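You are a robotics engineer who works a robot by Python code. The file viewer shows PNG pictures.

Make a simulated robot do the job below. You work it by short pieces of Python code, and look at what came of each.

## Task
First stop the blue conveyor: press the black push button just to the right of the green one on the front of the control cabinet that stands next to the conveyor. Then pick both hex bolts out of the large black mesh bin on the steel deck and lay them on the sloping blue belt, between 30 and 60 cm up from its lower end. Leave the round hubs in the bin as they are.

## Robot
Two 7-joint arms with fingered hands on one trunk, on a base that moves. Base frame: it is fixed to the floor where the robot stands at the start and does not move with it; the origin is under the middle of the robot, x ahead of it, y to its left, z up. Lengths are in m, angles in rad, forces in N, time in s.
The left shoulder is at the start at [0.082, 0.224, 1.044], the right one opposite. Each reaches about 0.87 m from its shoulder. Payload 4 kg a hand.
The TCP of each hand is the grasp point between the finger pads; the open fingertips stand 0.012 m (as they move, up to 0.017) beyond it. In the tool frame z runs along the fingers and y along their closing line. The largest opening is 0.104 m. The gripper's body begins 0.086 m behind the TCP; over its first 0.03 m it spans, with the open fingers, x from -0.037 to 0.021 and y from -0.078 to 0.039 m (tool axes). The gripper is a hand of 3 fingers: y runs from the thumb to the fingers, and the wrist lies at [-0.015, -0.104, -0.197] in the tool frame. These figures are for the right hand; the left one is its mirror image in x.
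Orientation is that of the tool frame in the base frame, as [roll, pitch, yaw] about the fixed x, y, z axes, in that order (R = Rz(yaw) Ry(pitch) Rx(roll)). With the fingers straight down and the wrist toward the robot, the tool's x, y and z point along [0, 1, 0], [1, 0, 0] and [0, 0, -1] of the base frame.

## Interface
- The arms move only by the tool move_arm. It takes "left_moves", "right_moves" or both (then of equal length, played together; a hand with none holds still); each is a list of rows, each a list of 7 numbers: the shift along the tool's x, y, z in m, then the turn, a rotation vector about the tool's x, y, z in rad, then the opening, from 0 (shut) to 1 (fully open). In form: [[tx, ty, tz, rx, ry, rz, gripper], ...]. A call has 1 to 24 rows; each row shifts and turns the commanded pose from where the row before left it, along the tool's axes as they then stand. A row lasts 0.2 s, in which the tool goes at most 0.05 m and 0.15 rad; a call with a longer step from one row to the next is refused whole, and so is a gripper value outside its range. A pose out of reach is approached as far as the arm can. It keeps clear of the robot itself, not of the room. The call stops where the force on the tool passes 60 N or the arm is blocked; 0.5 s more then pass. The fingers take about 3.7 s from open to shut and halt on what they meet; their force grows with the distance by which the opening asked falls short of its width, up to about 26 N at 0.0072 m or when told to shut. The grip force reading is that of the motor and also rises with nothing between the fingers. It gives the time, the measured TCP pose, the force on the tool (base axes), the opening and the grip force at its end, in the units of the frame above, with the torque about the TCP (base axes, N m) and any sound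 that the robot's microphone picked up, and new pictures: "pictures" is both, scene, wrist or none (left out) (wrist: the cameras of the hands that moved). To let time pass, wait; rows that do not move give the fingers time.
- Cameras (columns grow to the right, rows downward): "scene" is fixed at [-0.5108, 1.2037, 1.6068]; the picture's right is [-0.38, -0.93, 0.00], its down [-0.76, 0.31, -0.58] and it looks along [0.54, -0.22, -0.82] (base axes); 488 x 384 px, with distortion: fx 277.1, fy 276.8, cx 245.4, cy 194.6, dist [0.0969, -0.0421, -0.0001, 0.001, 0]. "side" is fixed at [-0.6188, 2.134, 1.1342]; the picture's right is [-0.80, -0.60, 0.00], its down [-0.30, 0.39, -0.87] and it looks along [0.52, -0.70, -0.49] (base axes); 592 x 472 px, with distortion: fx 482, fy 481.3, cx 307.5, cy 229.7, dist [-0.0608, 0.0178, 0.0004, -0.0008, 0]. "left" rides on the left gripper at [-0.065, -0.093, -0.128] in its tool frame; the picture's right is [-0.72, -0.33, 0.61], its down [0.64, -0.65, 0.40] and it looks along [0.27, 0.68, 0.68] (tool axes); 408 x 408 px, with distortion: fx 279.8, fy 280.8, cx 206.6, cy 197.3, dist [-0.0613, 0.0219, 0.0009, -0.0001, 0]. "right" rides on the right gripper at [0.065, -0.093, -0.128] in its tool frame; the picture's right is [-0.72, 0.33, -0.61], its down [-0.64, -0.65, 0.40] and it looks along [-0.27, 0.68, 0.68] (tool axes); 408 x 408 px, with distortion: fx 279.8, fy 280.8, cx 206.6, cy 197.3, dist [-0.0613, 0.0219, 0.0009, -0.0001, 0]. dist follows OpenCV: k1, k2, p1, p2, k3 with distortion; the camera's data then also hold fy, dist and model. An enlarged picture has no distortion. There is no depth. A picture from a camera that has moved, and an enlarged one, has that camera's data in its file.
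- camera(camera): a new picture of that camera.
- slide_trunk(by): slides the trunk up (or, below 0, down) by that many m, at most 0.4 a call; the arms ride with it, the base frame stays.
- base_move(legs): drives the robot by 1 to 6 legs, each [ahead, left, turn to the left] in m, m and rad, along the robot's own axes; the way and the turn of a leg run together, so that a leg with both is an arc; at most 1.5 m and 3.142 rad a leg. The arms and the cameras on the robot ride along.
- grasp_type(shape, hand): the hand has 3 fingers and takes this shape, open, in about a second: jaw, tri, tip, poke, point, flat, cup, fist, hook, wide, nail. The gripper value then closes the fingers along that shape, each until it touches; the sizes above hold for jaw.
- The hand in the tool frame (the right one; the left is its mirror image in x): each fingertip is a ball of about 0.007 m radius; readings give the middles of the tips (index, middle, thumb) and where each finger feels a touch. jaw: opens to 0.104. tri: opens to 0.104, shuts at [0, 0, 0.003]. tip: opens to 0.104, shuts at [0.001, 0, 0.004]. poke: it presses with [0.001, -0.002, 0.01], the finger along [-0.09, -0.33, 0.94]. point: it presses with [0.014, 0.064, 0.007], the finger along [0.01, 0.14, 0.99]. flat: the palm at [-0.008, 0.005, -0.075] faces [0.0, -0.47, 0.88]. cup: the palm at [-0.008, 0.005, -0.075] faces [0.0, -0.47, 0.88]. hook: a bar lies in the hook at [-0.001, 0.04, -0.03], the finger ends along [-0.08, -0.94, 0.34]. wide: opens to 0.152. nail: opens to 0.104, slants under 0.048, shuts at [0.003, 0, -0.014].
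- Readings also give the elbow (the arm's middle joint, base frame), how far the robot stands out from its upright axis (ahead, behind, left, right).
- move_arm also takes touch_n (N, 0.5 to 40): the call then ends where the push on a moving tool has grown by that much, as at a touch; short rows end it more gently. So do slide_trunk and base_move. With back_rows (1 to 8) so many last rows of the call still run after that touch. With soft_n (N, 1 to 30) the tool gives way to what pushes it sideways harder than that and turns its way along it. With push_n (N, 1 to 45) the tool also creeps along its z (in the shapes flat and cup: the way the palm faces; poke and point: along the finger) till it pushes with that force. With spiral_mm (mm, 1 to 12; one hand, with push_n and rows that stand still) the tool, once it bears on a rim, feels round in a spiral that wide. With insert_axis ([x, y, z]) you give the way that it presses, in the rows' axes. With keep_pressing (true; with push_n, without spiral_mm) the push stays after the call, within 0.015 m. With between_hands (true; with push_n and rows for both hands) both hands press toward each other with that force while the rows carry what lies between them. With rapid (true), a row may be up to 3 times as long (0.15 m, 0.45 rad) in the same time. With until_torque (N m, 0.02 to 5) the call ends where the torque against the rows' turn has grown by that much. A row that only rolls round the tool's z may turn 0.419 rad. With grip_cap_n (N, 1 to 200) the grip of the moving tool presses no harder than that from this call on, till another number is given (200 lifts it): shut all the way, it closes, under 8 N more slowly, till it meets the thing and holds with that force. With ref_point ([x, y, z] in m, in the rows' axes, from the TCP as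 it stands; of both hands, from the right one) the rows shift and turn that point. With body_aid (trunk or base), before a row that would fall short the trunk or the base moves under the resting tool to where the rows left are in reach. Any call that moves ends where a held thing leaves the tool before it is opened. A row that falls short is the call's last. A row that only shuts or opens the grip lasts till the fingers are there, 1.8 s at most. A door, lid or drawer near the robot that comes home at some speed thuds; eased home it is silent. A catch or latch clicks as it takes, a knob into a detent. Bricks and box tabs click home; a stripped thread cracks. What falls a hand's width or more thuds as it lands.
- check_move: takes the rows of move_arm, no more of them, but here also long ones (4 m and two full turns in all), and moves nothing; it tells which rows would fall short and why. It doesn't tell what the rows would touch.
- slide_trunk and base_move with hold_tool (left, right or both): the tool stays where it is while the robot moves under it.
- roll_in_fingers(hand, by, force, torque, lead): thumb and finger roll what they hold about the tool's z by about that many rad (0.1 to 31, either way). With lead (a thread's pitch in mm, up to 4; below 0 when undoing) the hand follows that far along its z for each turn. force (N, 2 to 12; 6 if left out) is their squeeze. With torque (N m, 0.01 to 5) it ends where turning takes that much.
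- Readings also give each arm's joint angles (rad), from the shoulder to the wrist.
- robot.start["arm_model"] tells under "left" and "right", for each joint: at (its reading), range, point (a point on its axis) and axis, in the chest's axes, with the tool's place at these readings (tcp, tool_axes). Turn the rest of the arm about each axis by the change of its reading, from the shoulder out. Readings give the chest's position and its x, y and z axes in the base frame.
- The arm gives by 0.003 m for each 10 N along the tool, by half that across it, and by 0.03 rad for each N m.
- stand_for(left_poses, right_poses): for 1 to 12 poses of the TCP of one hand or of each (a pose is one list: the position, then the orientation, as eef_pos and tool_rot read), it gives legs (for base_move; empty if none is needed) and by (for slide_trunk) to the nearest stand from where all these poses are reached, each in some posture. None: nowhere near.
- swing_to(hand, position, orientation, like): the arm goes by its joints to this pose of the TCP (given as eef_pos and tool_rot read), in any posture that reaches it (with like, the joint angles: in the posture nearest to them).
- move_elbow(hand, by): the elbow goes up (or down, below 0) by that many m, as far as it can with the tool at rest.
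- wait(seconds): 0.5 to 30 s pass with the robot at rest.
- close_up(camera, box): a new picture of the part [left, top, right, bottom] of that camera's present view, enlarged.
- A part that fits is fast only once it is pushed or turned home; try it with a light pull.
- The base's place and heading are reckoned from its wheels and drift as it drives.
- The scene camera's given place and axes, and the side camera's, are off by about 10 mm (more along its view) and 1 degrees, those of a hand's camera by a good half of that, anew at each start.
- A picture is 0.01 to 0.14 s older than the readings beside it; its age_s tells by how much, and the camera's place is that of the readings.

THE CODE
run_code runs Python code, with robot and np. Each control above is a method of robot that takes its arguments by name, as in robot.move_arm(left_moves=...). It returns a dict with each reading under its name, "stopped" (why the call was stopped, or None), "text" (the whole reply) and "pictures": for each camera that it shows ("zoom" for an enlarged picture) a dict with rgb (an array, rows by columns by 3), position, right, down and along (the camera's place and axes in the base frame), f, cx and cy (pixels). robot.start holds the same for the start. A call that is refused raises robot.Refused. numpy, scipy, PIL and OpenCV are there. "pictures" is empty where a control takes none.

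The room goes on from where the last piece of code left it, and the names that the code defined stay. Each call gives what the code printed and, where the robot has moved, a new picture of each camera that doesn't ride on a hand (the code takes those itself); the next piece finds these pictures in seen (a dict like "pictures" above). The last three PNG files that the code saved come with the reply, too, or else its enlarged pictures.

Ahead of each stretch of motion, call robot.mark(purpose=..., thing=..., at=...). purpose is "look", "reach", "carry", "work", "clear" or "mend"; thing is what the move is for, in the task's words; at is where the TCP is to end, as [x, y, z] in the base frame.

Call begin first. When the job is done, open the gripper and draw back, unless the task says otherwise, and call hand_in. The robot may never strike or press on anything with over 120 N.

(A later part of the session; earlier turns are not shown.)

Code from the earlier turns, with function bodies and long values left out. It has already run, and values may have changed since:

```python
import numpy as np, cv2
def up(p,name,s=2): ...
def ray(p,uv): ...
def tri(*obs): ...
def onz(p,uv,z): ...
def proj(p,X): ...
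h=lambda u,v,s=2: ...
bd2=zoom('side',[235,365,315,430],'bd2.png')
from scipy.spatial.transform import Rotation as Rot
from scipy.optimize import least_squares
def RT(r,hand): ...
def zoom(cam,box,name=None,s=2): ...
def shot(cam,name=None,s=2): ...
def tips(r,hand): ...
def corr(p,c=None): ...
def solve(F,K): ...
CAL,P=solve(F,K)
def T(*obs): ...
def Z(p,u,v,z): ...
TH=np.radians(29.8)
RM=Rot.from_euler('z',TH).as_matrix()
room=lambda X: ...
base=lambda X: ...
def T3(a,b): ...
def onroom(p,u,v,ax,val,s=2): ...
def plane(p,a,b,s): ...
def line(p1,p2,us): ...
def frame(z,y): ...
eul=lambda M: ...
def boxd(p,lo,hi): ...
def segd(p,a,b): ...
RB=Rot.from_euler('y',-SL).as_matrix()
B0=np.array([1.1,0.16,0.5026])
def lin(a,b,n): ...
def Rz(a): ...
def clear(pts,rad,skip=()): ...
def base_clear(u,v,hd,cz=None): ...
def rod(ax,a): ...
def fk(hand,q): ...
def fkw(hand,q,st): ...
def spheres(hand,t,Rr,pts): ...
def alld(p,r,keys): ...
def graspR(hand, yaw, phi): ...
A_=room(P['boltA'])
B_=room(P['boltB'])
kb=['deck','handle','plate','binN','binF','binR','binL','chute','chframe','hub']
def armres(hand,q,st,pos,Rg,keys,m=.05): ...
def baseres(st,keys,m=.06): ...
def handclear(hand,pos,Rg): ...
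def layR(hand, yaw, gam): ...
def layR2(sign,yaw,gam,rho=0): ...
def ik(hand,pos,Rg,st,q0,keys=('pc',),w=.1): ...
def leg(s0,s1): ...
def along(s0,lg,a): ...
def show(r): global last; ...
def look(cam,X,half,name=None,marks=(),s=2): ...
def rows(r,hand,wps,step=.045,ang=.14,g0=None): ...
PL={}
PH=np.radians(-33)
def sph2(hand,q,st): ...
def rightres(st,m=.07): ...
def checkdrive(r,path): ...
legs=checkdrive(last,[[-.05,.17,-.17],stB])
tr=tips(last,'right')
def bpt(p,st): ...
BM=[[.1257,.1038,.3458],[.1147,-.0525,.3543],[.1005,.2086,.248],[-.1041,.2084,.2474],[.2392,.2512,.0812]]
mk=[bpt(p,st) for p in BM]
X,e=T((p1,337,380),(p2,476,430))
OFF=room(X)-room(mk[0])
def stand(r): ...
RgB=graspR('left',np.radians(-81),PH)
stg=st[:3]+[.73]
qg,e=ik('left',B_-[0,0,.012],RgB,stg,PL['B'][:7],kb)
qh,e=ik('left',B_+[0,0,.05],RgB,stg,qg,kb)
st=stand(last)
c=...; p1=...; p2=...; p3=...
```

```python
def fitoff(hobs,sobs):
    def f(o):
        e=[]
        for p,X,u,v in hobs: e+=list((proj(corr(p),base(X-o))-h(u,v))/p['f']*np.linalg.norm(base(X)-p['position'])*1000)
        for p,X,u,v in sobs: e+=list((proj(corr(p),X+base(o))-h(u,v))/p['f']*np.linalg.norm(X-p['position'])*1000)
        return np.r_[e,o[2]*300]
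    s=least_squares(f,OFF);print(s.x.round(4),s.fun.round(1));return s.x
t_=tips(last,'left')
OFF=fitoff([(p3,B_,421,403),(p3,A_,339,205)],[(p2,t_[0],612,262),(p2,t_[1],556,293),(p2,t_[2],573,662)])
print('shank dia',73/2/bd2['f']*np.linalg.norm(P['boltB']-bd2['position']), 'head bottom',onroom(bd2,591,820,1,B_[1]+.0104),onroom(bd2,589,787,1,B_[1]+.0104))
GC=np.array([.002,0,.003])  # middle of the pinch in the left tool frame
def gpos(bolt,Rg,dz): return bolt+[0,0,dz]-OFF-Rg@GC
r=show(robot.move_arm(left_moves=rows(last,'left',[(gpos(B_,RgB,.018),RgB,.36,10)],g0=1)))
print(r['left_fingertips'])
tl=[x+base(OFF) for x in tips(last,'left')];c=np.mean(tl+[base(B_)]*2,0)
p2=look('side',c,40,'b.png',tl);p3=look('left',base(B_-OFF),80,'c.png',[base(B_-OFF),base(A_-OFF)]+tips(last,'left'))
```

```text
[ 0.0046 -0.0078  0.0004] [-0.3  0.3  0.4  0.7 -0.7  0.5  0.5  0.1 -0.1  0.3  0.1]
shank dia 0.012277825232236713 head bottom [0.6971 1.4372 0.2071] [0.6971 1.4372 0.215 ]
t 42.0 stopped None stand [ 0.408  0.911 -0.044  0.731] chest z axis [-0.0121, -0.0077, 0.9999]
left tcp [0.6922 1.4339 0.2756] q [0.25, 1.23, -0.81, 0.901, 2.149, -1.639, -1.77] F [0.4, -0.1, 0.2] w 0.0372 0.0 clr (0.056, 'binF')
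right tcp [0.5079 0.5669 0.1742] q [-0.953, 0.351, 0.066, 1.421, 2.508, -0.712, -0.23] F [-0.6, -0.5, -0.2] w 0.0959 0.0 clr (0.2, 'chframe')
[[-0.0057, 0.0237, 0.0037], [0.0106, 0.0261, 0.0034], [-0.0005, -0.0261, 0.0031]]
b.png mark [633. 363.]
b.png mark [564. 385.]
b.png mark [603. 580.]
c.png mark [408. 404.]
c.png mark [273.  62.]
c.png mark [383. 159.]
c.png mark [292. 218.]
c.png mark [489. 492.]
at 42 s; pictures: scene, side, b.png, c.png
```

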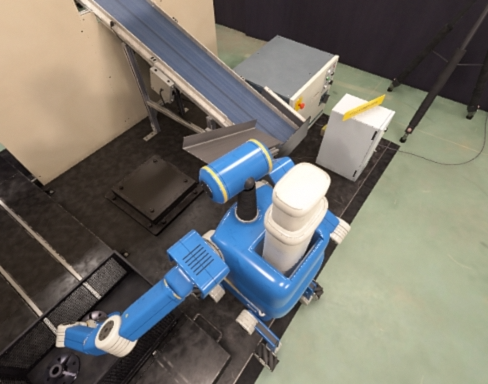

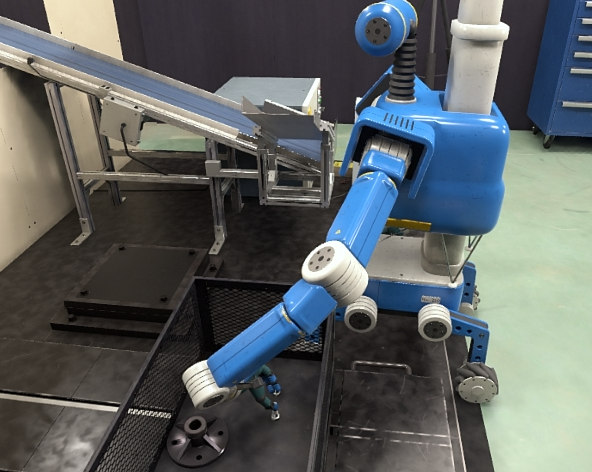

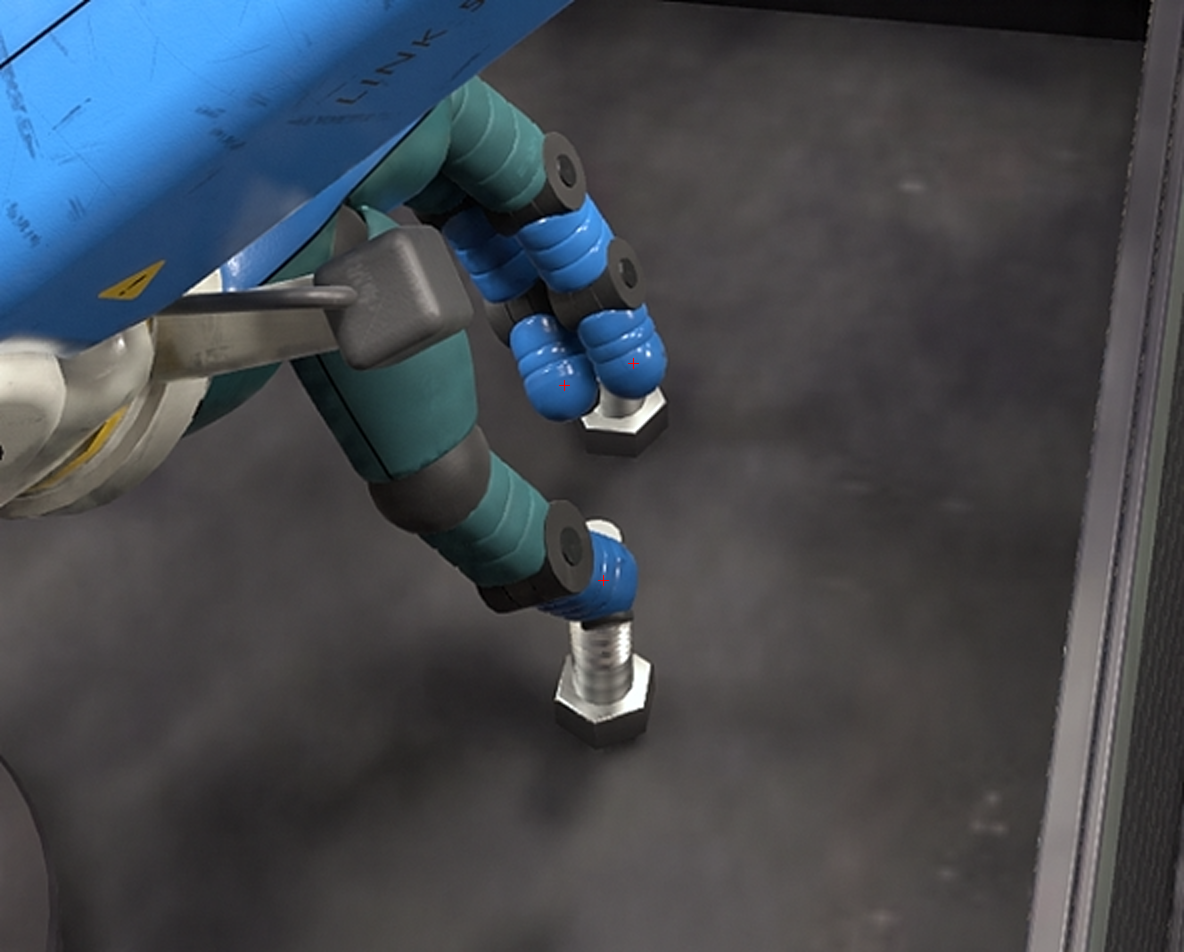

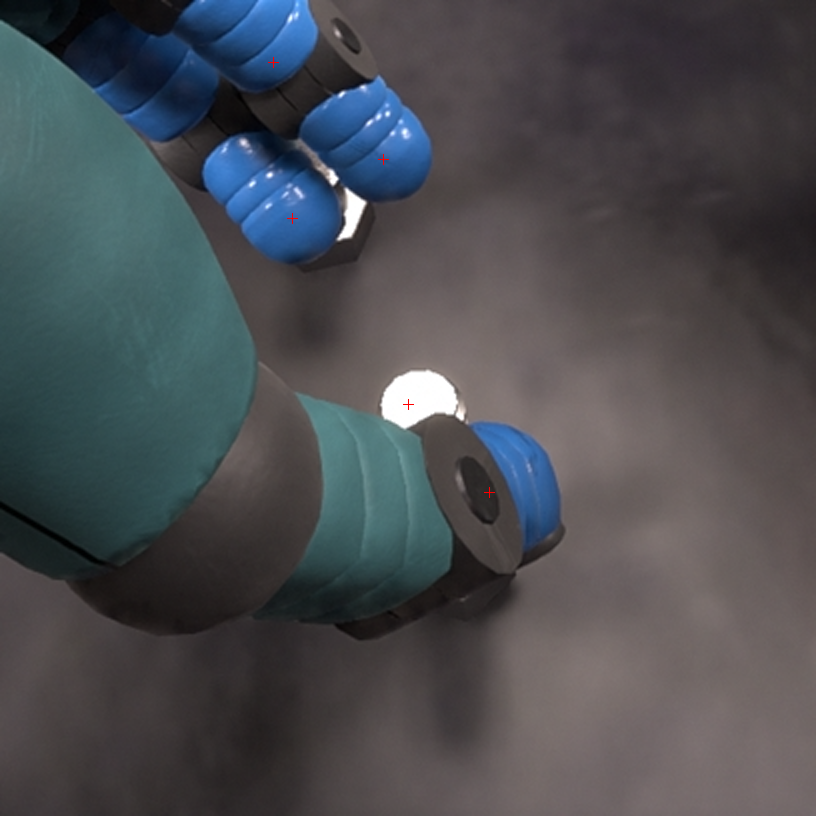

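```python
t_=tips(last,'left')
OFF=fitoff([(p3,B_,419,404)]*2,[(p2,t_[0],631,364),(p2,t_[1],561,386)])
g=gpos(B_,RgB,-.015)
r=show(robot.move_arm(left_moves=rows(last,'left',[(g,RgB,.3,4),(g,RgB,.15,2),(g,RgB,0,4)],g0=.36),grip_cap_n=14))
print(r['left_fingertips'],r.get('left_touch'))
tl=[x+base(OFF) for x in tips(last,'left')];c=np.mean(tl+[base(B_)]*2,0)
p2=look('side',c,40,'b.png');p3=look('left',base(B_-OFF),80,'c.png',[base(B_-OFF)])
```

```text
[ 0.0058 -0.0092 -0.0014] [-0.3  0.  -0.3  0.  -0.4 -0.2 -0.1 -0.  -0.4]
t 46.2 stopped None stand [ 0.409  0.91  -0.044  0.731] chest z axis [-0.012, -0.0081, 0.9999]
left tcp [0.6925 1.4362 0.2441] q [0.297, 1.122, -0.833, 0.723, 2.098, -1.663, -1.847] F [-0.2, 0.2, 1.4] w 0.0112 14.1 clr (0.051, 'binN')
right tcp [0.508  0.5668 0.1741] q [-0.953, 0.351, 0.066, 1.421, 2.508, -0.712, -0.23] F [0.2, 0.1, -0.1] w 0.0959 0.0 clr (0.199, 'chframe')
[[-0.0058, 0.0062, 0.002], [0.0116, 0.0121, 0.0036], [-0.002, -0.0055, 0.0001]] [[-0.0019, 0.0049, -0.0008], [0.0084, 0.0078, 0.002], [0.0013, -0.0012, 0.0001]]
c.png mark [411. 408.]
at 46 s; pictures: scene, side, b.png, c.png
```

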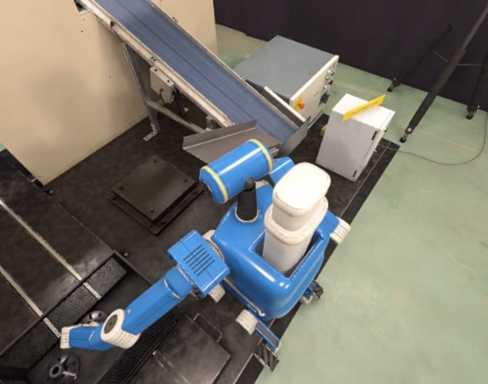

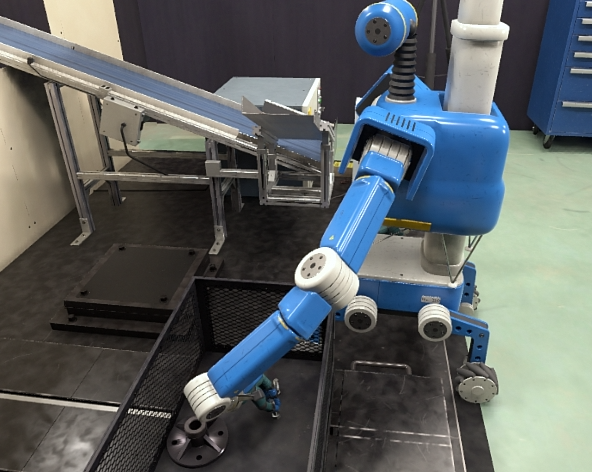

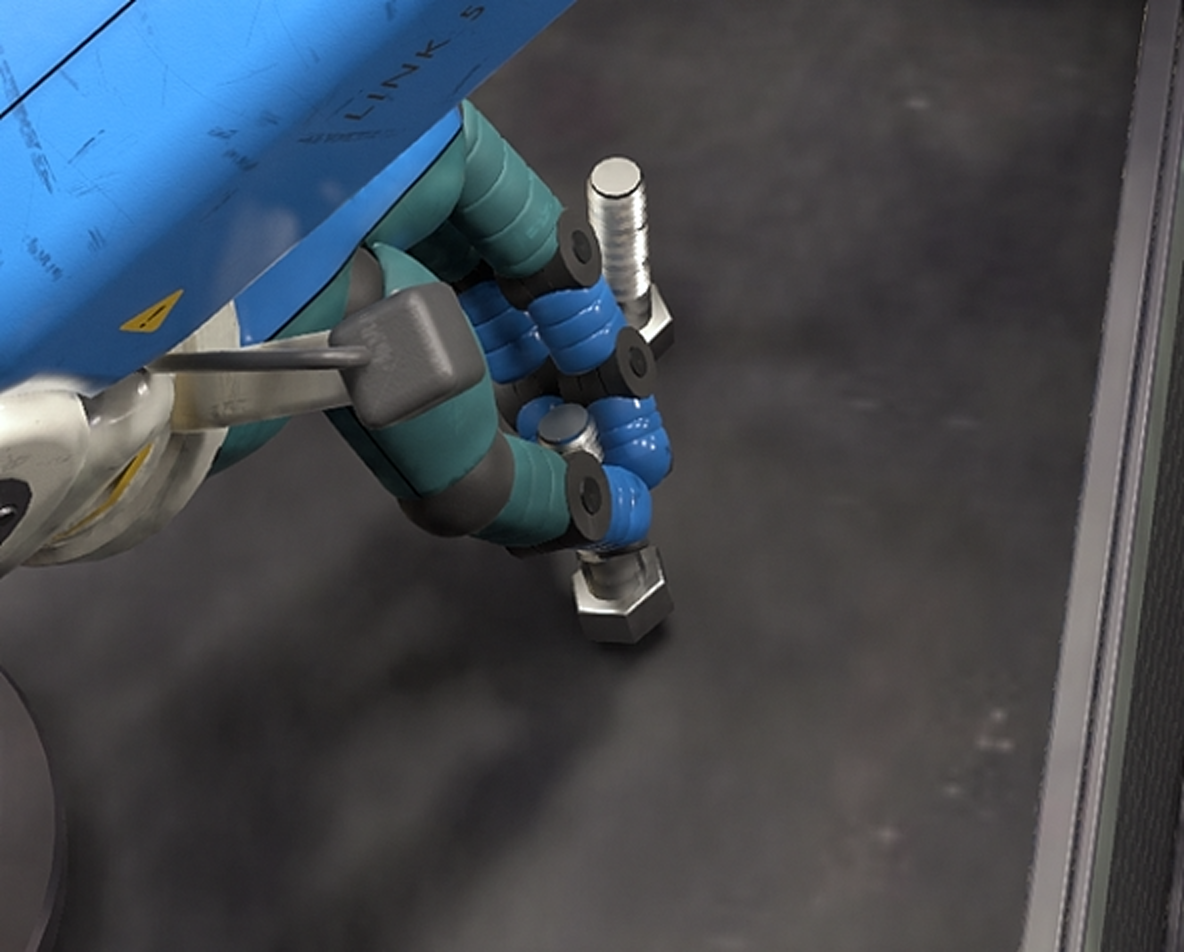

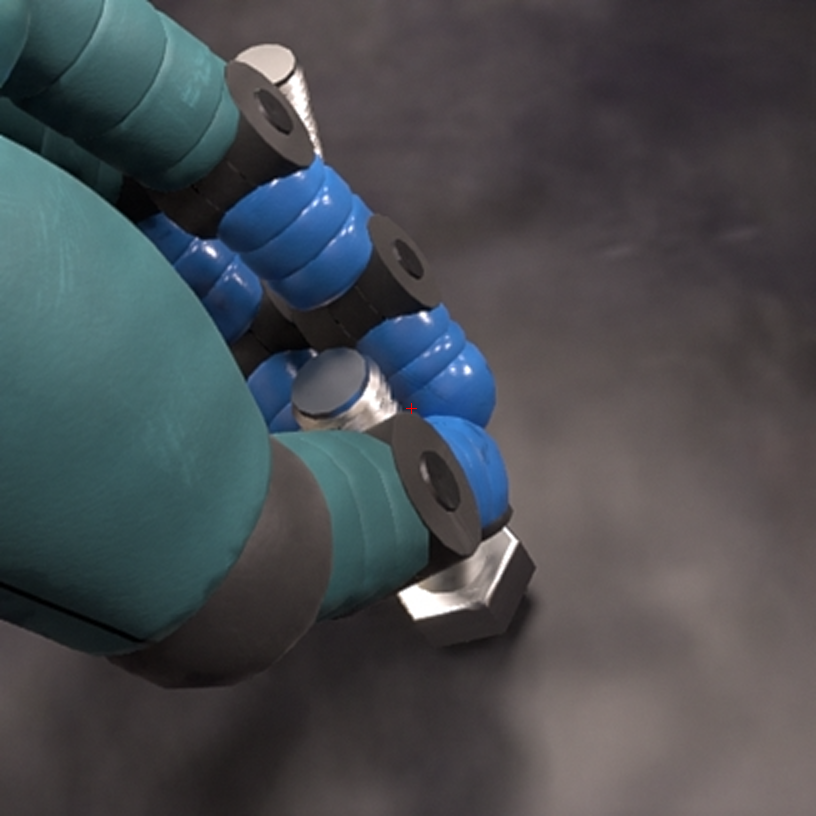

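```python
def intool(p_side,us,p_hand,uh,r):
    q=corr(p_side);q['position']=q['position']-base(OFF)
    X,e=tri((q,h(*us)),(corr(p_hand),h(*uh)));Rm,t=RT(r,'left');return (Rm.T@(X-t)).round(4),e
print(intool(p2,(564,423),p3,(330,382),last),intool(p2,(634,643),p3,(503,634),last))
robot.mark(purpose='carry',thing='first hex bolt, to the blue belt',at=[float(x) for x in base(B0+RB@[.06,-.02,.02])])
r=show(robot.move_arm(left_moves=rows(last,'left',[(g+[0,0,.05],RgB,0,4)],g0=0)))
print(r['left_fingertips'],r.get('left_touch'))
c=np.array(r['left_eef_pos'])
p2=look('side',c+base(OFF),40,'b.png');p3=zoom('left',[140,175,290,325],'c.png')
```

```text
(array([ 0.0001,  0.0091, -0.0127]), [0.0003, 0.0003]) (array([ 0.0119, -0.0098,  0.0286]), [0.0003, 0.0003])
t 47.4 stopped None stand [ 0.409  0.91  -0.044  0.731] chest z axis [-0.0121, -0.0077, 0.9999]
left tcp [0.692  1.4362 0.2946] q [0.227, 1.269, -0.771, 0.958, 2.147, -1.66, -1.73] F [0.7, 0.8, -0.9] w 0.0094 13.5 clr (0.054, 'binF')
right tcp [0.5078 0.5668 0.1741] q [-0.953, 0.351, 0.066, 1.421, 2.51, -0.714, -0.23] F [0.4, 1.0, 0.0] w 0.0959 0.1 clr (0.199, 'chframe')
[[-0.005, 0.005, 0.0015], [0.0114, 0.0132, 0.0035], [-0.0009, -0.0042, 0.0011]] [None, [0.0096, 0.0091, 0.0029], [0.0015, -0.0004, 0.0012]]
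at 47 s; pictures: scene, side, b.png, c.png
```

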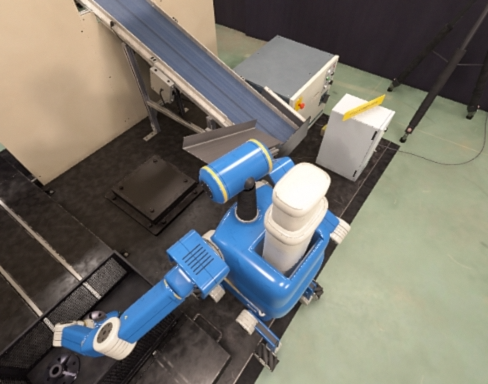

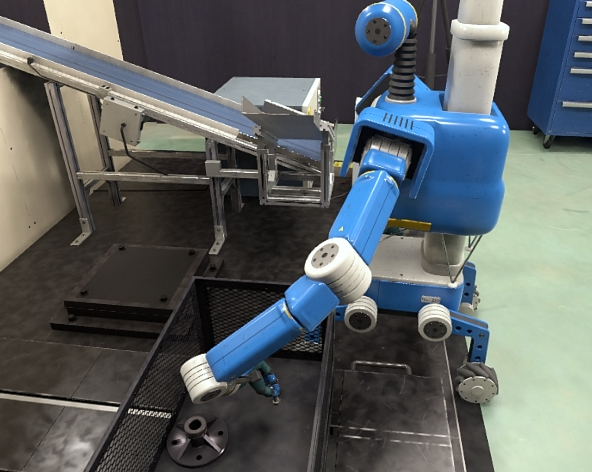

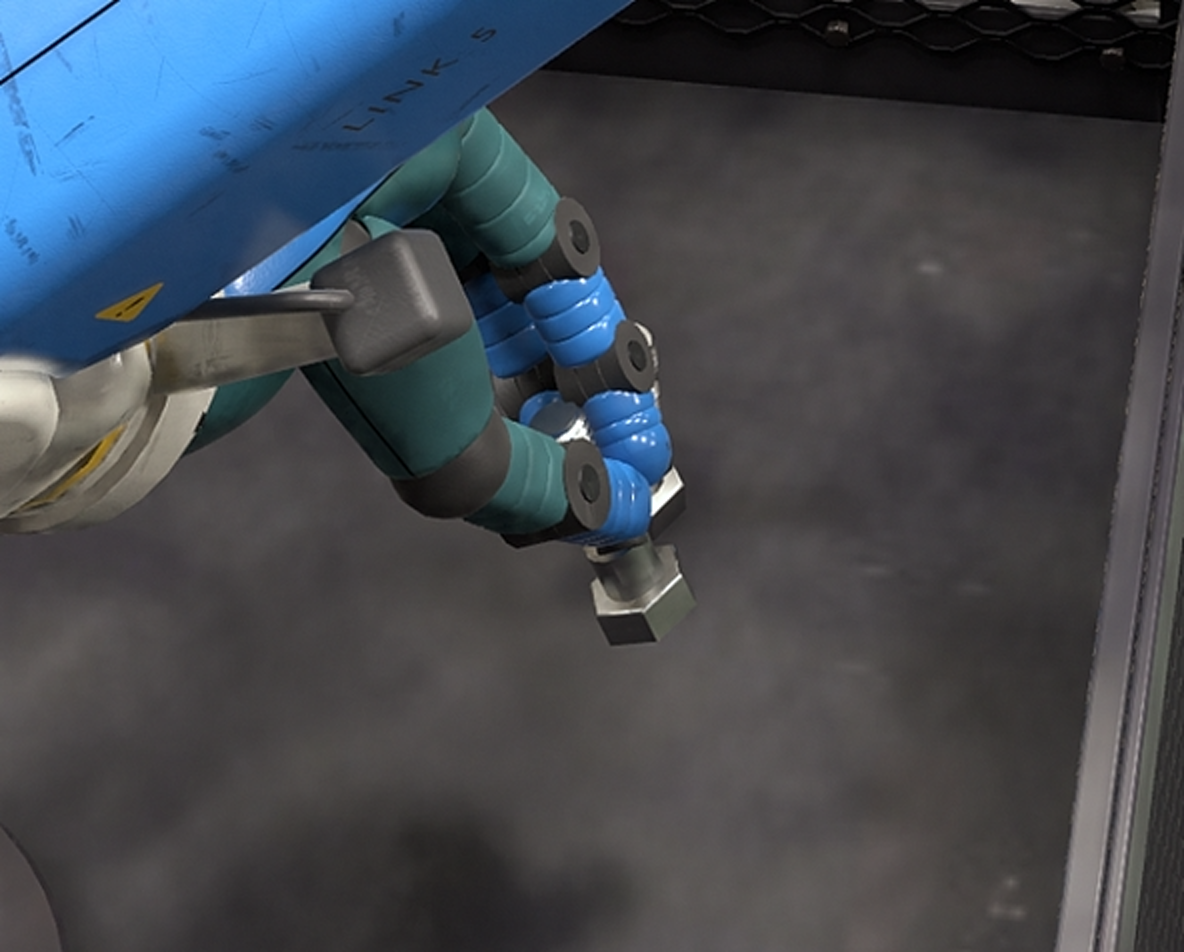

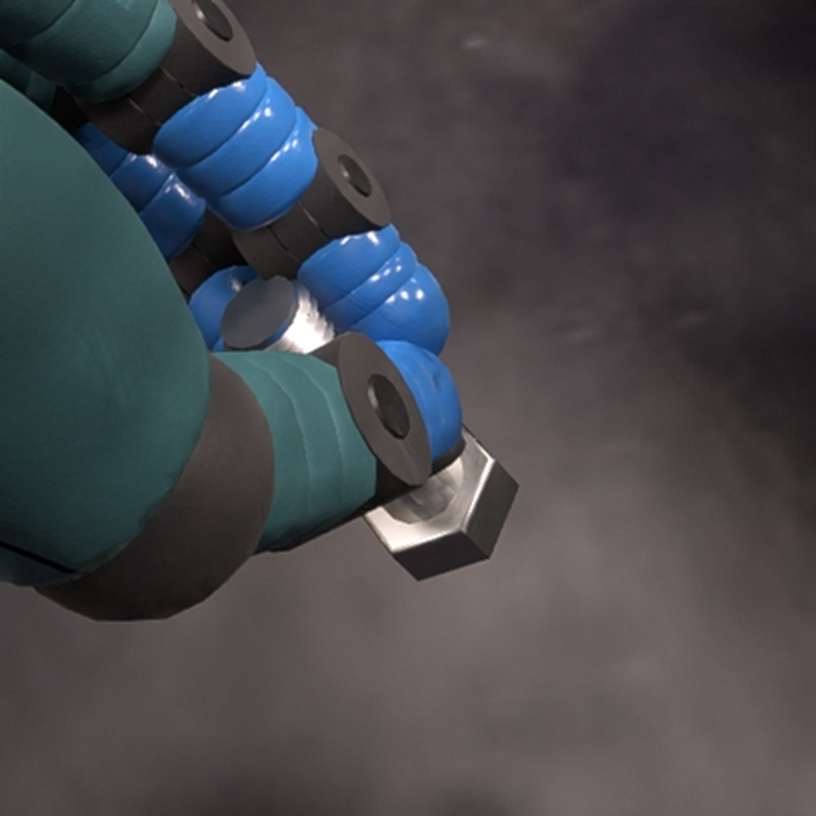

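```python
print(intool(p2,(557,421),p3,(260,315),last))
for a,b in[((656,641),(488,559)),((695,602),(519,485)),((609,645),(419,580)),((643,612),(464,531)),((596,616),(393,553))]: print(intool(p2,a,p3,b,last))
r=show(robot.wait(seconds=2.5));print(r['left_fingertips'],r.get('left_touch'))
p4=zoom('left',[140,175,290,325],'c.png')
```

```text
(array([ 0.0048,  0.0107, -0.0093]), [0.0004, 0.0004])
(array([ 0.01  , -0.01  ,  0.0317]), [0.0001, 0.0001])
(array([ 0.0026, -0.003 ,  0.0339]), [0.0001, 0.0001])
(array([ 0.0193, -0.0077,  0.0293]), [0.0001, 0.0001])
(array([ 0.0083, -0.0086,  0.025 ]), [0.0001, 0.0001])
(array([ 0.0177, -0.0063,  0.0228]), [0.0001, 0.0001])
t 49.9 stopped None stand [ 0.409  0.91  -0.044  0.731] chest z axis [-0.0121, -0.0076, 0.9999]
left tcp [0.6919 1.4364 0.2943] q [0.229, 1.267, -0.773, 0.955, 2.147, -1.662, -1.73] F [-0.4, 1.1, 0.5] w 0.0088 13.0 clr (0.053, 'binF')
right tcp [0.508  0.5668 0.1742] q [-0.953, 0.351, 0.066, 1.421, 2.51, -0.714, -0.23] F [0.0, 0.5, -0.2] w 0.0959 0.0 clr (0.199, 'chframe')
[[-0.0049, 0.004, 0.0011], [0.0122, 0.0117, 0.0042], [-0.0003, -0.0063, 0.0008]] [None, [0.0085, 0.009, 0.0029], [0.0001, -0.0011, 0.0011]]
at 50 s; pictures: scene, side, c.png
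```

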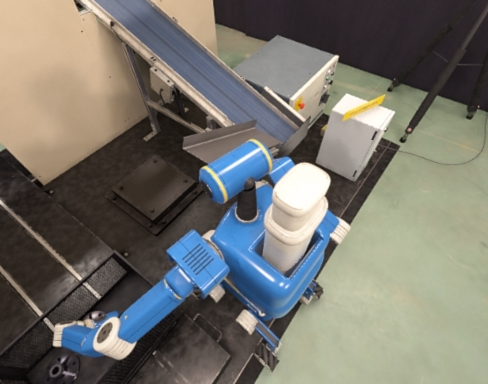

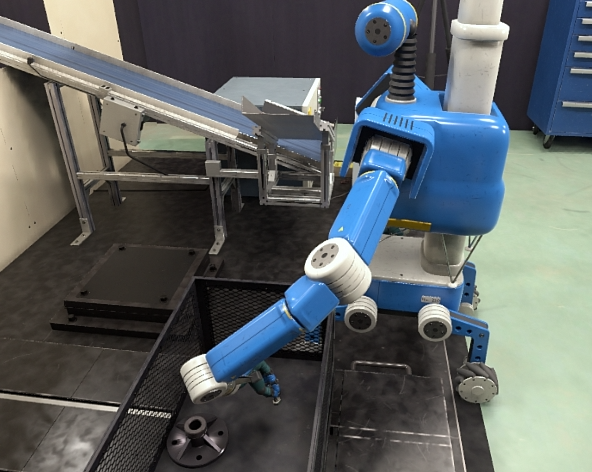

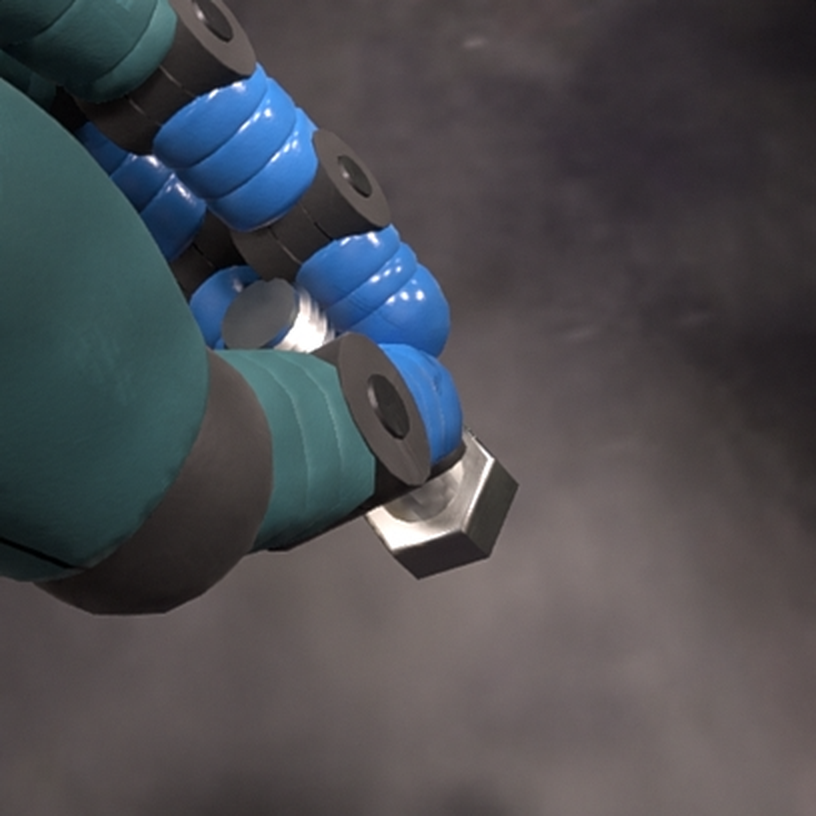

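```python
r=show(robot.wait(seconds=4));print(r['left_fingertips'],r.get('left_touch'))
p5=zoom('left',[140,175,290,325],'c.png')
def track(pa,pb,pts):
    ga,gb=[cv2.cvtColor(p['rgb'],cv2.COLOR_RGB2GRAY) for p in(pa,pb)]
    a=np.array([h(*x) for x in pts],np.float32)[:,None];b,_,_=cv2.calcOpticalFlowPyrLK(ga,gb,a,None,winSize=(15,15),maxLevel=1);return ((b-a)[:,0]*2).round(1).tolist()
TP=[(488,559),(519,485),(419,580),(464,531),(393,553),(285,320)]
print(track(p3,p4,TP));print(track(p4,p5,TP))
```

```text
t 53.9 stopped None stand [ 0.409  0.91  -0.044  0.731] chest z axis [-0.0121, -0.0076, 0.9999]
left tcp [0.6919 1.4364 0.2943] q [0.229, 1.267, -0.773, 0.955, 2.147, -1.662, -1.73] F [0.7, -1.6, -0.8] w 0.0093 14.4 clr (0.053, 'binF')
right tcp [0.5079 0.5669 0.1742] q [-0.953, 0.351, 0.066, 1.421, 2.51, -0.714, -0.23] F [-1.1, 0.0, 0.8] w 0.0959 0.0 clr (0.199, 'chframe')
[[-0.0051, 0.0029, 0.0005], [0.0108, 0.0115, 0.0035], [-0.0003, -0.0063, 0.0008]] [[-0.0013, 0.003, -0.0018], [0.0087, 0.0084, 0.0025], [0.0014, -0.0012, 0.0014]]
[[-0.6000000238418579, -1.399999976158142], [-0.8999999761581421, -0.699999988079071], [-0.30000001192092896, -1.899999976158142], [0.20000000298023224, 0.10000000149011612], [0.0, -0.8999999761581421], [-0.0, 4.5]]
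[[-3.4000000953674316, 1.399999976158142], [-1.0, 0.699999988079071], [-4.199999809265137, -1.100000023841858], [-5.5, 2.200000047683716], [-3.4000000953674316, -0.5], [-0.6000000238418579, 7.5]]
at 54 s; pictures: scene, side, c.png
```

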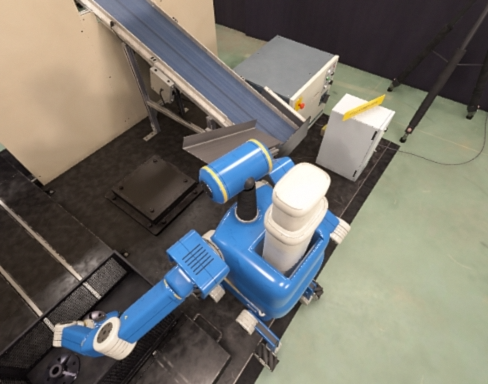

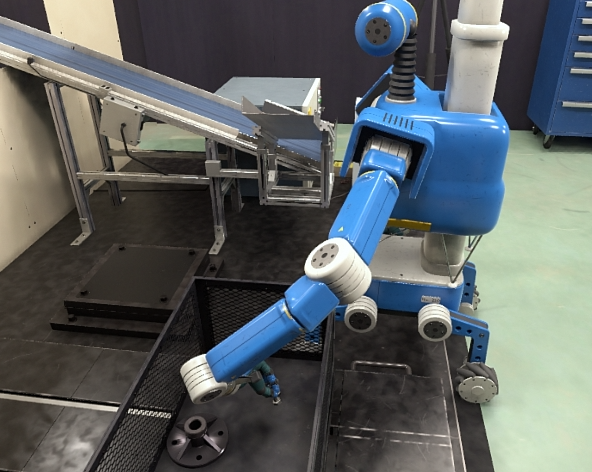

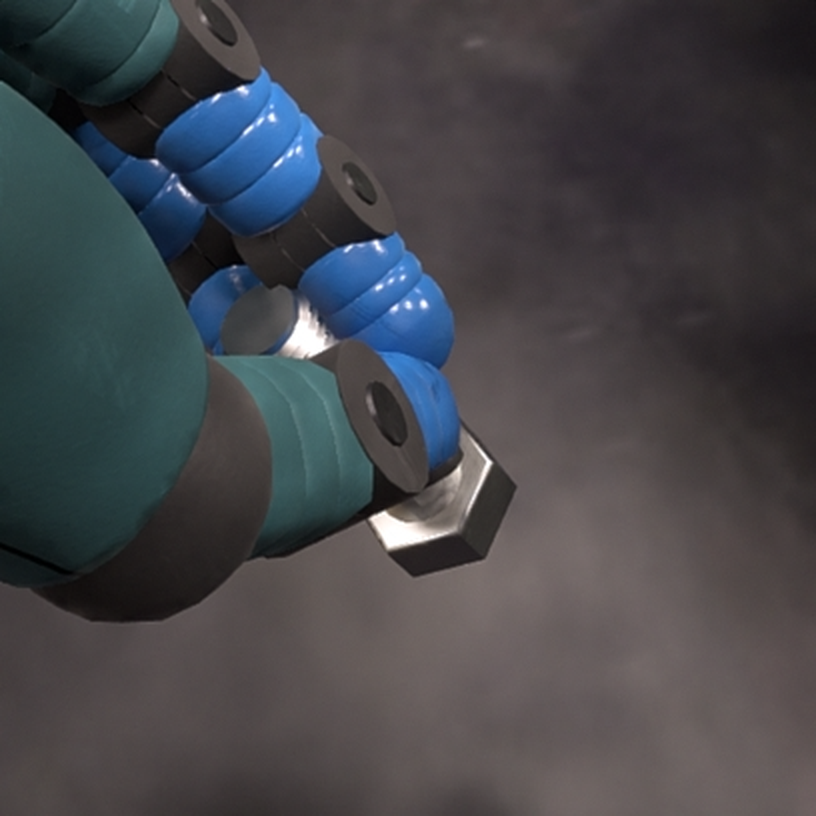

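```python
def hexpt(k,z): return np.array([.01039*np.cos(k*np.pi/3),.01039*np.sin(k*np.pi/3),z])
def boltfit(r,obs,x0,sg=1):
    Rm,t=RT(r,'left')
    def f(x):
        Rb=Rot.from_rotvec(x[3:]).as_matrix();e=[]
        for p,X,u,v in obs:
            W=t+Rm@(x[:3]+Rb@(np.array(X)*[1,sg,1]))
            if p['cam']!='left':W=W+base(OFF)
            e+=list((proj(corr(p),W)-h(u,v))/p['f']*np.linalg.norm(W-p['position'])*1000*(1 if p['cam']=='left' else .4))
        return np.array(e)
    best=None
    for k in range(12):
        s=least_squares(f,np.r_[x0,(Rot.from_euler('x',np.pi)*Rot.from_euler('z',k*np.pi/6)).as_rotvec()],x_scale=[.01]*3+[1]*3)
        if best is None or s.cost<best.cost:best=s
    a=Rot.from_rotvec(best.x[3:]).as_matrix()[:,2]
    print(sg,'cost',round(best.cost,2),'head',best.x[:3].round(4),'axis',a.round(3));return best.x[:3],a,best.cost
obs=[(p5,hexpt(0,0),515,486),(p5,hexpt(1,0),484,560),(p5,hexpt(2,0),414,576),(p5,hexpt(1,.0075),459,533),(p5,hexpt(2,.0075),389,551),(p5,hexpt(0,.0075),493,460),(p5,[0,0,.0475],258,321)]
fits=[boltfit(last,obs,[.012,0,.032],sg) for sg in(1,-1)]
p2=look('side',np.array(last['left_eef_pos'])+base(OFF),30,'b.png')
```

```text
1 cost 0.15 head [-0.1435 -0.2006 -0.297 ] axis [ 0.197 -0.134  0.971]
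-1 cost 0.13 head [0.0139 0.0019 0.0352] axis [-0.197  0.134 -0.971]
at 54 s; pictures: b.png
```

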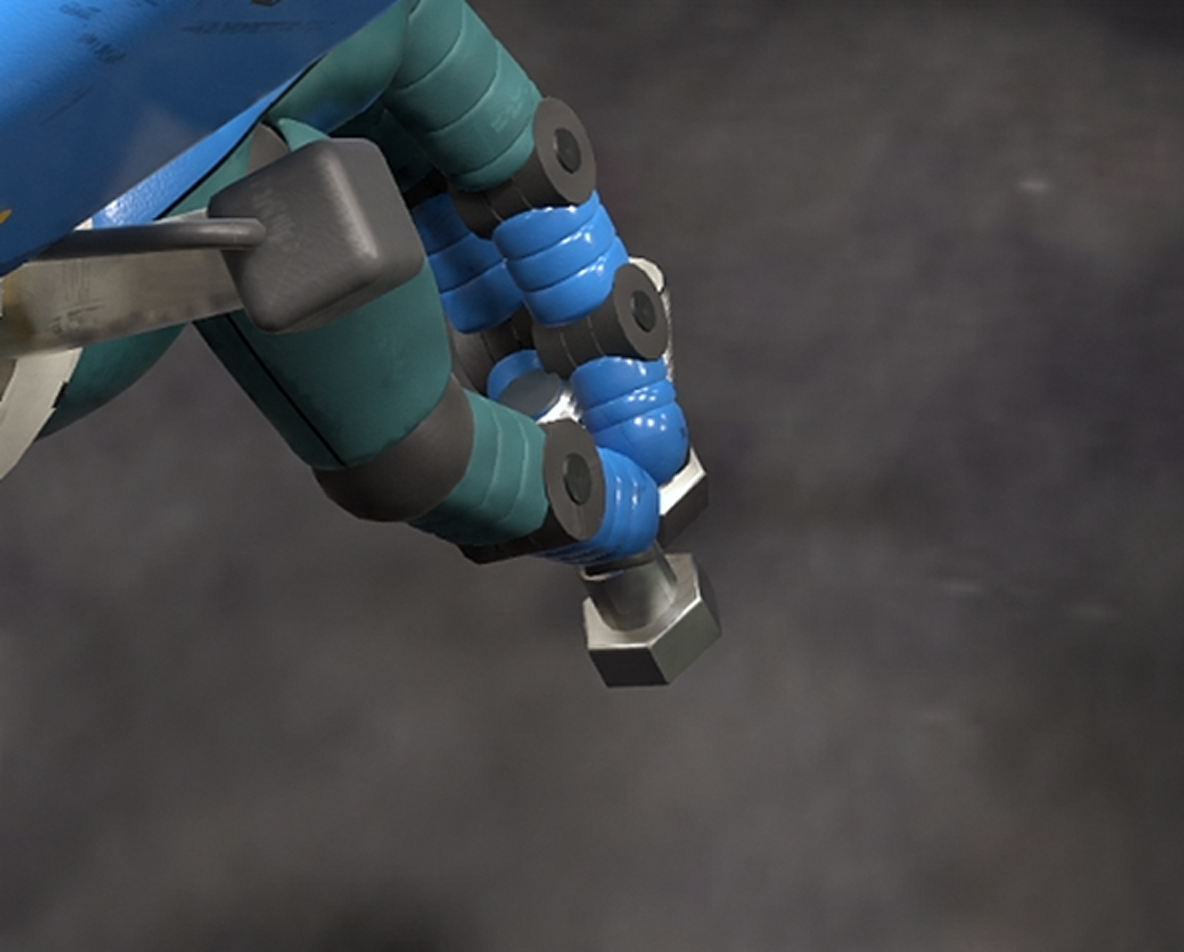

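```python
hd_=np.array([.0125,-.0005,.032]);ax=np.array([-.197,.134,-.971])
def Rnow(r,hand='left'): return RM.T@RT(r,hand)[0]
def align(a,b):
    v=np.cross(a,b);return Rot.from_rotvec(v/np.linalg.norm(v)*np.arctan2(np.linalg.norm(v),a@b)).as_matrix()
Rn=Rnow(last);Rs=align(Rn@ax,np.array([0,0,1.]))@Rn
spot=np.array([.725,1.427,.207])
st=stand(last)
q,e=ik('left',spot-Rs@hd_,Rs,st,last['left_joint angles'],['pc']);print(q.round(2),e,clear(*spheres('left',*fkw('left',q,st))))
pos=spot-OFF-Rs@hd_
rw=rows(last,'left',[(pos+[0,0,.008],Rs,0,5)],g0=0)
print(robot.check_move(left_moves=rw)['text'])
if clear(*spheres('left',*fkw('left',q,st)))[0]>.03 and q[3]>.4:
    robot.mark(purpose='mend',thing='first hex bolt, slipping in the fingers',at=[float(x) for x in base(pos)])
    r=show(robot.move_arm(left_moves=rw))
    r=show(robot.move_arm(left_moves=rows(last,'left',[(pos-[0,0,.004],Rs,0,6)],g0=0),touch_n=2.5))
    print(r['left_fingertips'],r.get('left_touch'))
    p2=look('side',np.array(last['left_eef_pos'])+base(OFF),35,'b.png');p5=zoom('left',[140,175,290,325],'c.png')
```

```text
[ 0.06  1.22 -0.61  0.94  2.26 -1.46 -2.11] 0.0 (0.032, 'binN')
every row is in reach
left fingertips at the last pose, as now bent (base frame): [[-0.099, 1.597, 0.25], [-0.081, 1.598, 0.247], [-0.101, 1.607, 0.248]]
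t 55.4 stopped None stand [ 0.409  0.91  -0.044  0.73 ] chest z axis [-0.0122, -0.0077, 0.9999]
left tcp [0.7136 1.4415 0.2488] q [0.093, 1.237, -0.663, 0.925, 2.279, -1.464, -2.103] F [0.4, -0.4, -0.6] w 0.0093 13.6 clr (0.038, 'binN')
right tcp [0.5078 0.5668 0.1742] q [-0.956, 0.351, 0.065, 1.424, 2.508, -0.712, -0.229] F [0.2, -0.2, 0.5] w 0.0959 0.1 clr (0.2, 'chframe')
t 57.0 stopped stopped in row 6 (left hand): the force on the tool changed by as much as was asked; the commanded pose now lies on the row's line, as far along as the tool got stand [ 0.409  0.91  -0.044  0.73 ] chest z axis [-0.0122, -0.0078, 0.9999]
left tcp [0.7105 1.4362 0.2425] q [0.089, 1.223, -0.661, 0.925, 2.271, -1.454, -2.103] F [0.0, 0.3, -0.3] w 0.0081 14.0 clr (0.033, 'binN')
right tcp [0.508  0.5668 0.1741] q [-0.956, 0.351, 0.065, 1.424, 2.508, -0.71, -0.229] F [-0.4, -0.5, 1.0] w 0.0959 0.1 clr (0.2, 'chframe')
[[-0.0066, 0.0034, 0.0008], [0.0109, 0.0105, 0.0027], [-0.0002, -0.007, 0.0022]] [None, [0.009, 0.0068, 0.0028], [0.0022, -0.0023, 0.0024]]
at 57 s; pictures: scene, side, b.png, c.png
```

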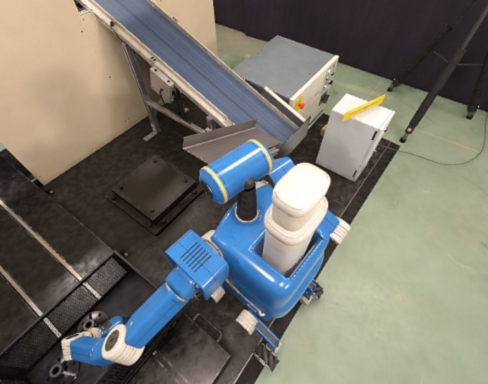

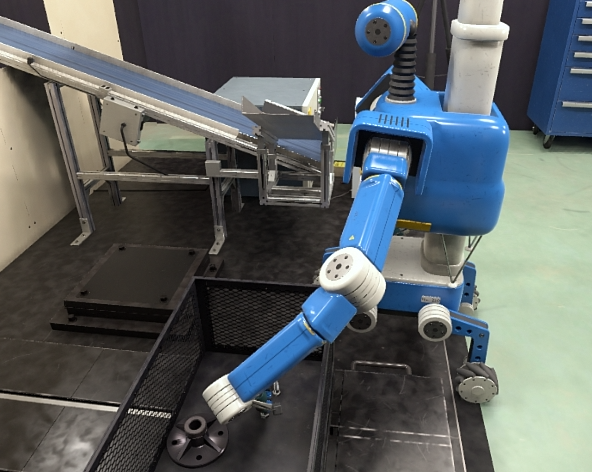

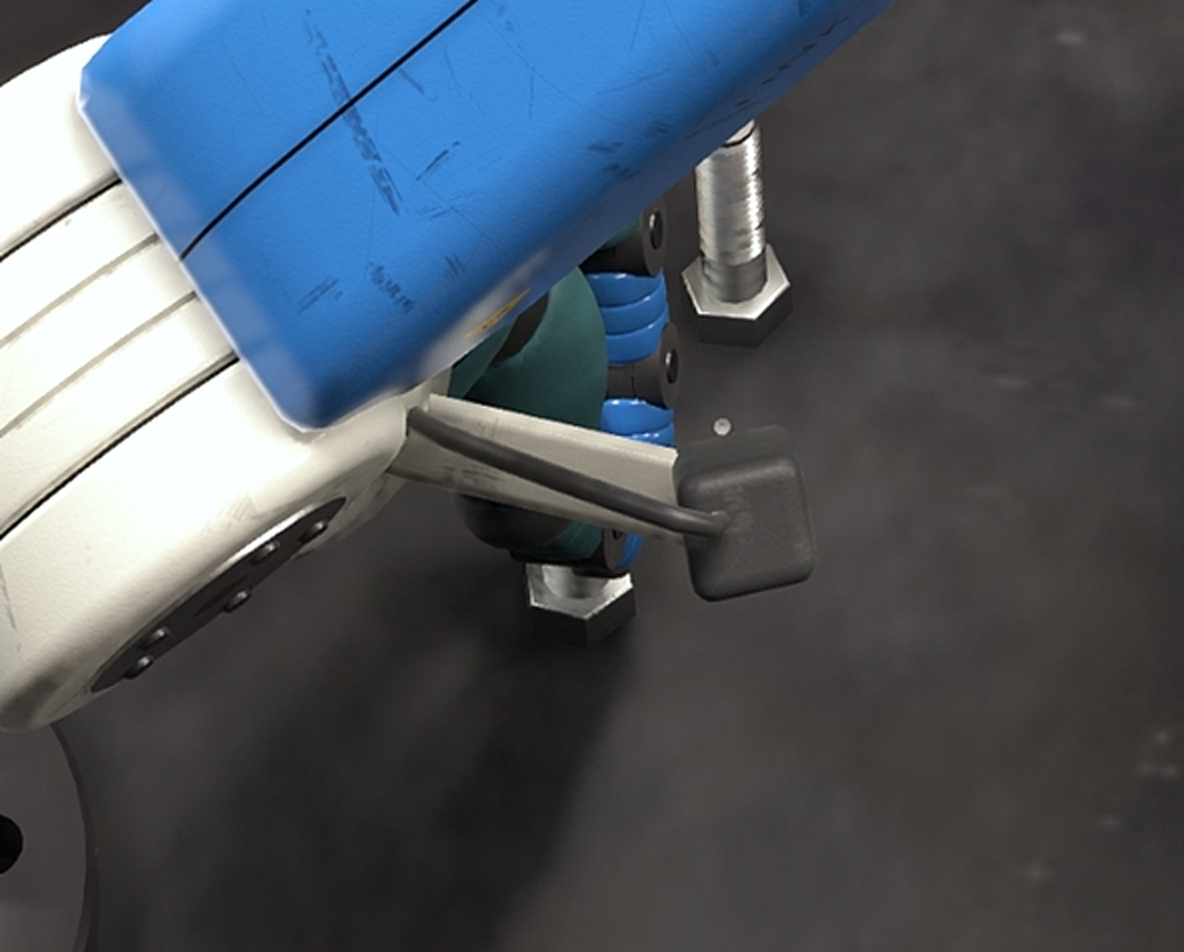

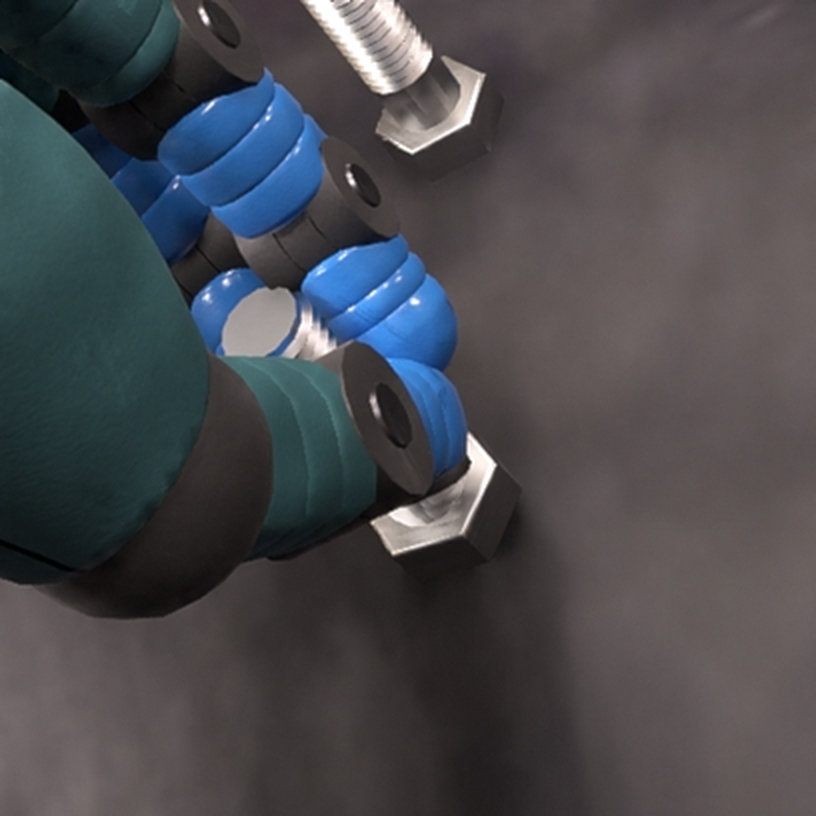

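```python
st=stand(last);tcp=room(last['left_eef_pos']);Rn=Rnow(last)
B2=tcp+OFF+Rn@hd_;print(B2);B2[2]=.2545
for yw in(-81,-75,-70,-65):
    Rg=graspR('left',np.radians(yw),PH);q,e=ik('left',B2-[0,0,.021],Rg,st,last['left_joint angles'],['pc']);print(yw,q.round(2),e,clear(*spheres('left',*fkw('left',q,st))))
RgB=graspR('left',np.radians(-72),PH)
r=show(robot.move_arm(left_moves=rows(last,'left',[(tcp,None,.16,4),(tcp,None,.36,3),(tcp+[0,0,.025],None,.55,2),(gpos(B2,RgB,.03),RgB,.8,4)],g0=0)))
r=show(robot.grasp_type(shape='tip',hand='left'));print(r['left_fingertips'])
tl=[x+base(OFF) for x in tips(last,'left')]
p2=look('side',base(B2),45,'b.png',tl+[base(B2)]);p3=look('left',base(B2-OFF),110,'c.png',[base(B2-OFF),base(A_-OFF)]+tips(last,'left'))
```

```text
[0.72249513 1.42391436 0.20748042]
-81 [ 0.41  1.08 -0.97  0.61  2.16 -1.66 -1.88] 0.0 (0.035, 'binF')
-75 [ 0.34  1.07 -0.83  0.61  2.13 -1.66 -1.81] 0.0 (0.048, 'hub')
-70 [ 0.31  1.08 -0.8   0.62  2.18 -1.63 -1.77] 0.0 (0.046, 'binN')
-65 [ 0.27  1.1  -0.78  0.64  2.23 -1.59 -1.72] 0.0 (0.039, 'binN')
t 61.3 stopped None stand [ 0.409  0.91  -0.044  0.73 ] chest z axis [-0.0121, -0.0077, 0.9999]
left tcp [0.717  1.4356 0.2911] q [0.255, 1.23, -0.747, 0.855, 2.203, -1.641, -1.658] F [-0.5, 0.2, -0.7] w 0.0825 0.0 clr (0.051, 'binF')
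right tcp [0.508  0.5668 0.1742] q [-0.956, 0.351, 0.065, 1.424, 2.508, -0.712, -0.229] F [0.0, 0.5, -0.9] w 0.0959 0.1 clr (0.2, 'chframe')
t 62.2 stopped None stand [ 0.409  0.91  -0.044  0.73 ] chest z axis [-0.0121, -0.0077, 0.9999]
left tcp [0.7179 1.434  0.2905] q [0.255, 1.229, -0.747, 0.855, 2.203, -1.641, -1.66] F [0.9, 0.7, -0.4] w 0.0928 0.0 clr (0.05, 'binF')
right tcp [0.508  0.5668 0.1741] q [-0.956, 0.351, 0.065, 1.424, 2.508, -0.712, -0.229] F [0.2, 1.4, 0.7] w 0.0959 0.0 clr (0.2, 'chframe')
[[0.0001, 0.054, 0.0041], [0.0096, -0.0047, -0.0426], [0.0001, -0.0584, 0.0005]]
b.png mark [570. 194.]
b.png mark [434. 309.]
b.png mark [617. 592.]
b.png mark [601. 478.]
c.png mark [408. 403.]
c.png mark [457. 150.]
c.png mark [309. 121.]
c.png mark [165. 289.]
c.png mark [523. 643.]
at 63 s; pictures: scene, side, b.png, c.png
```

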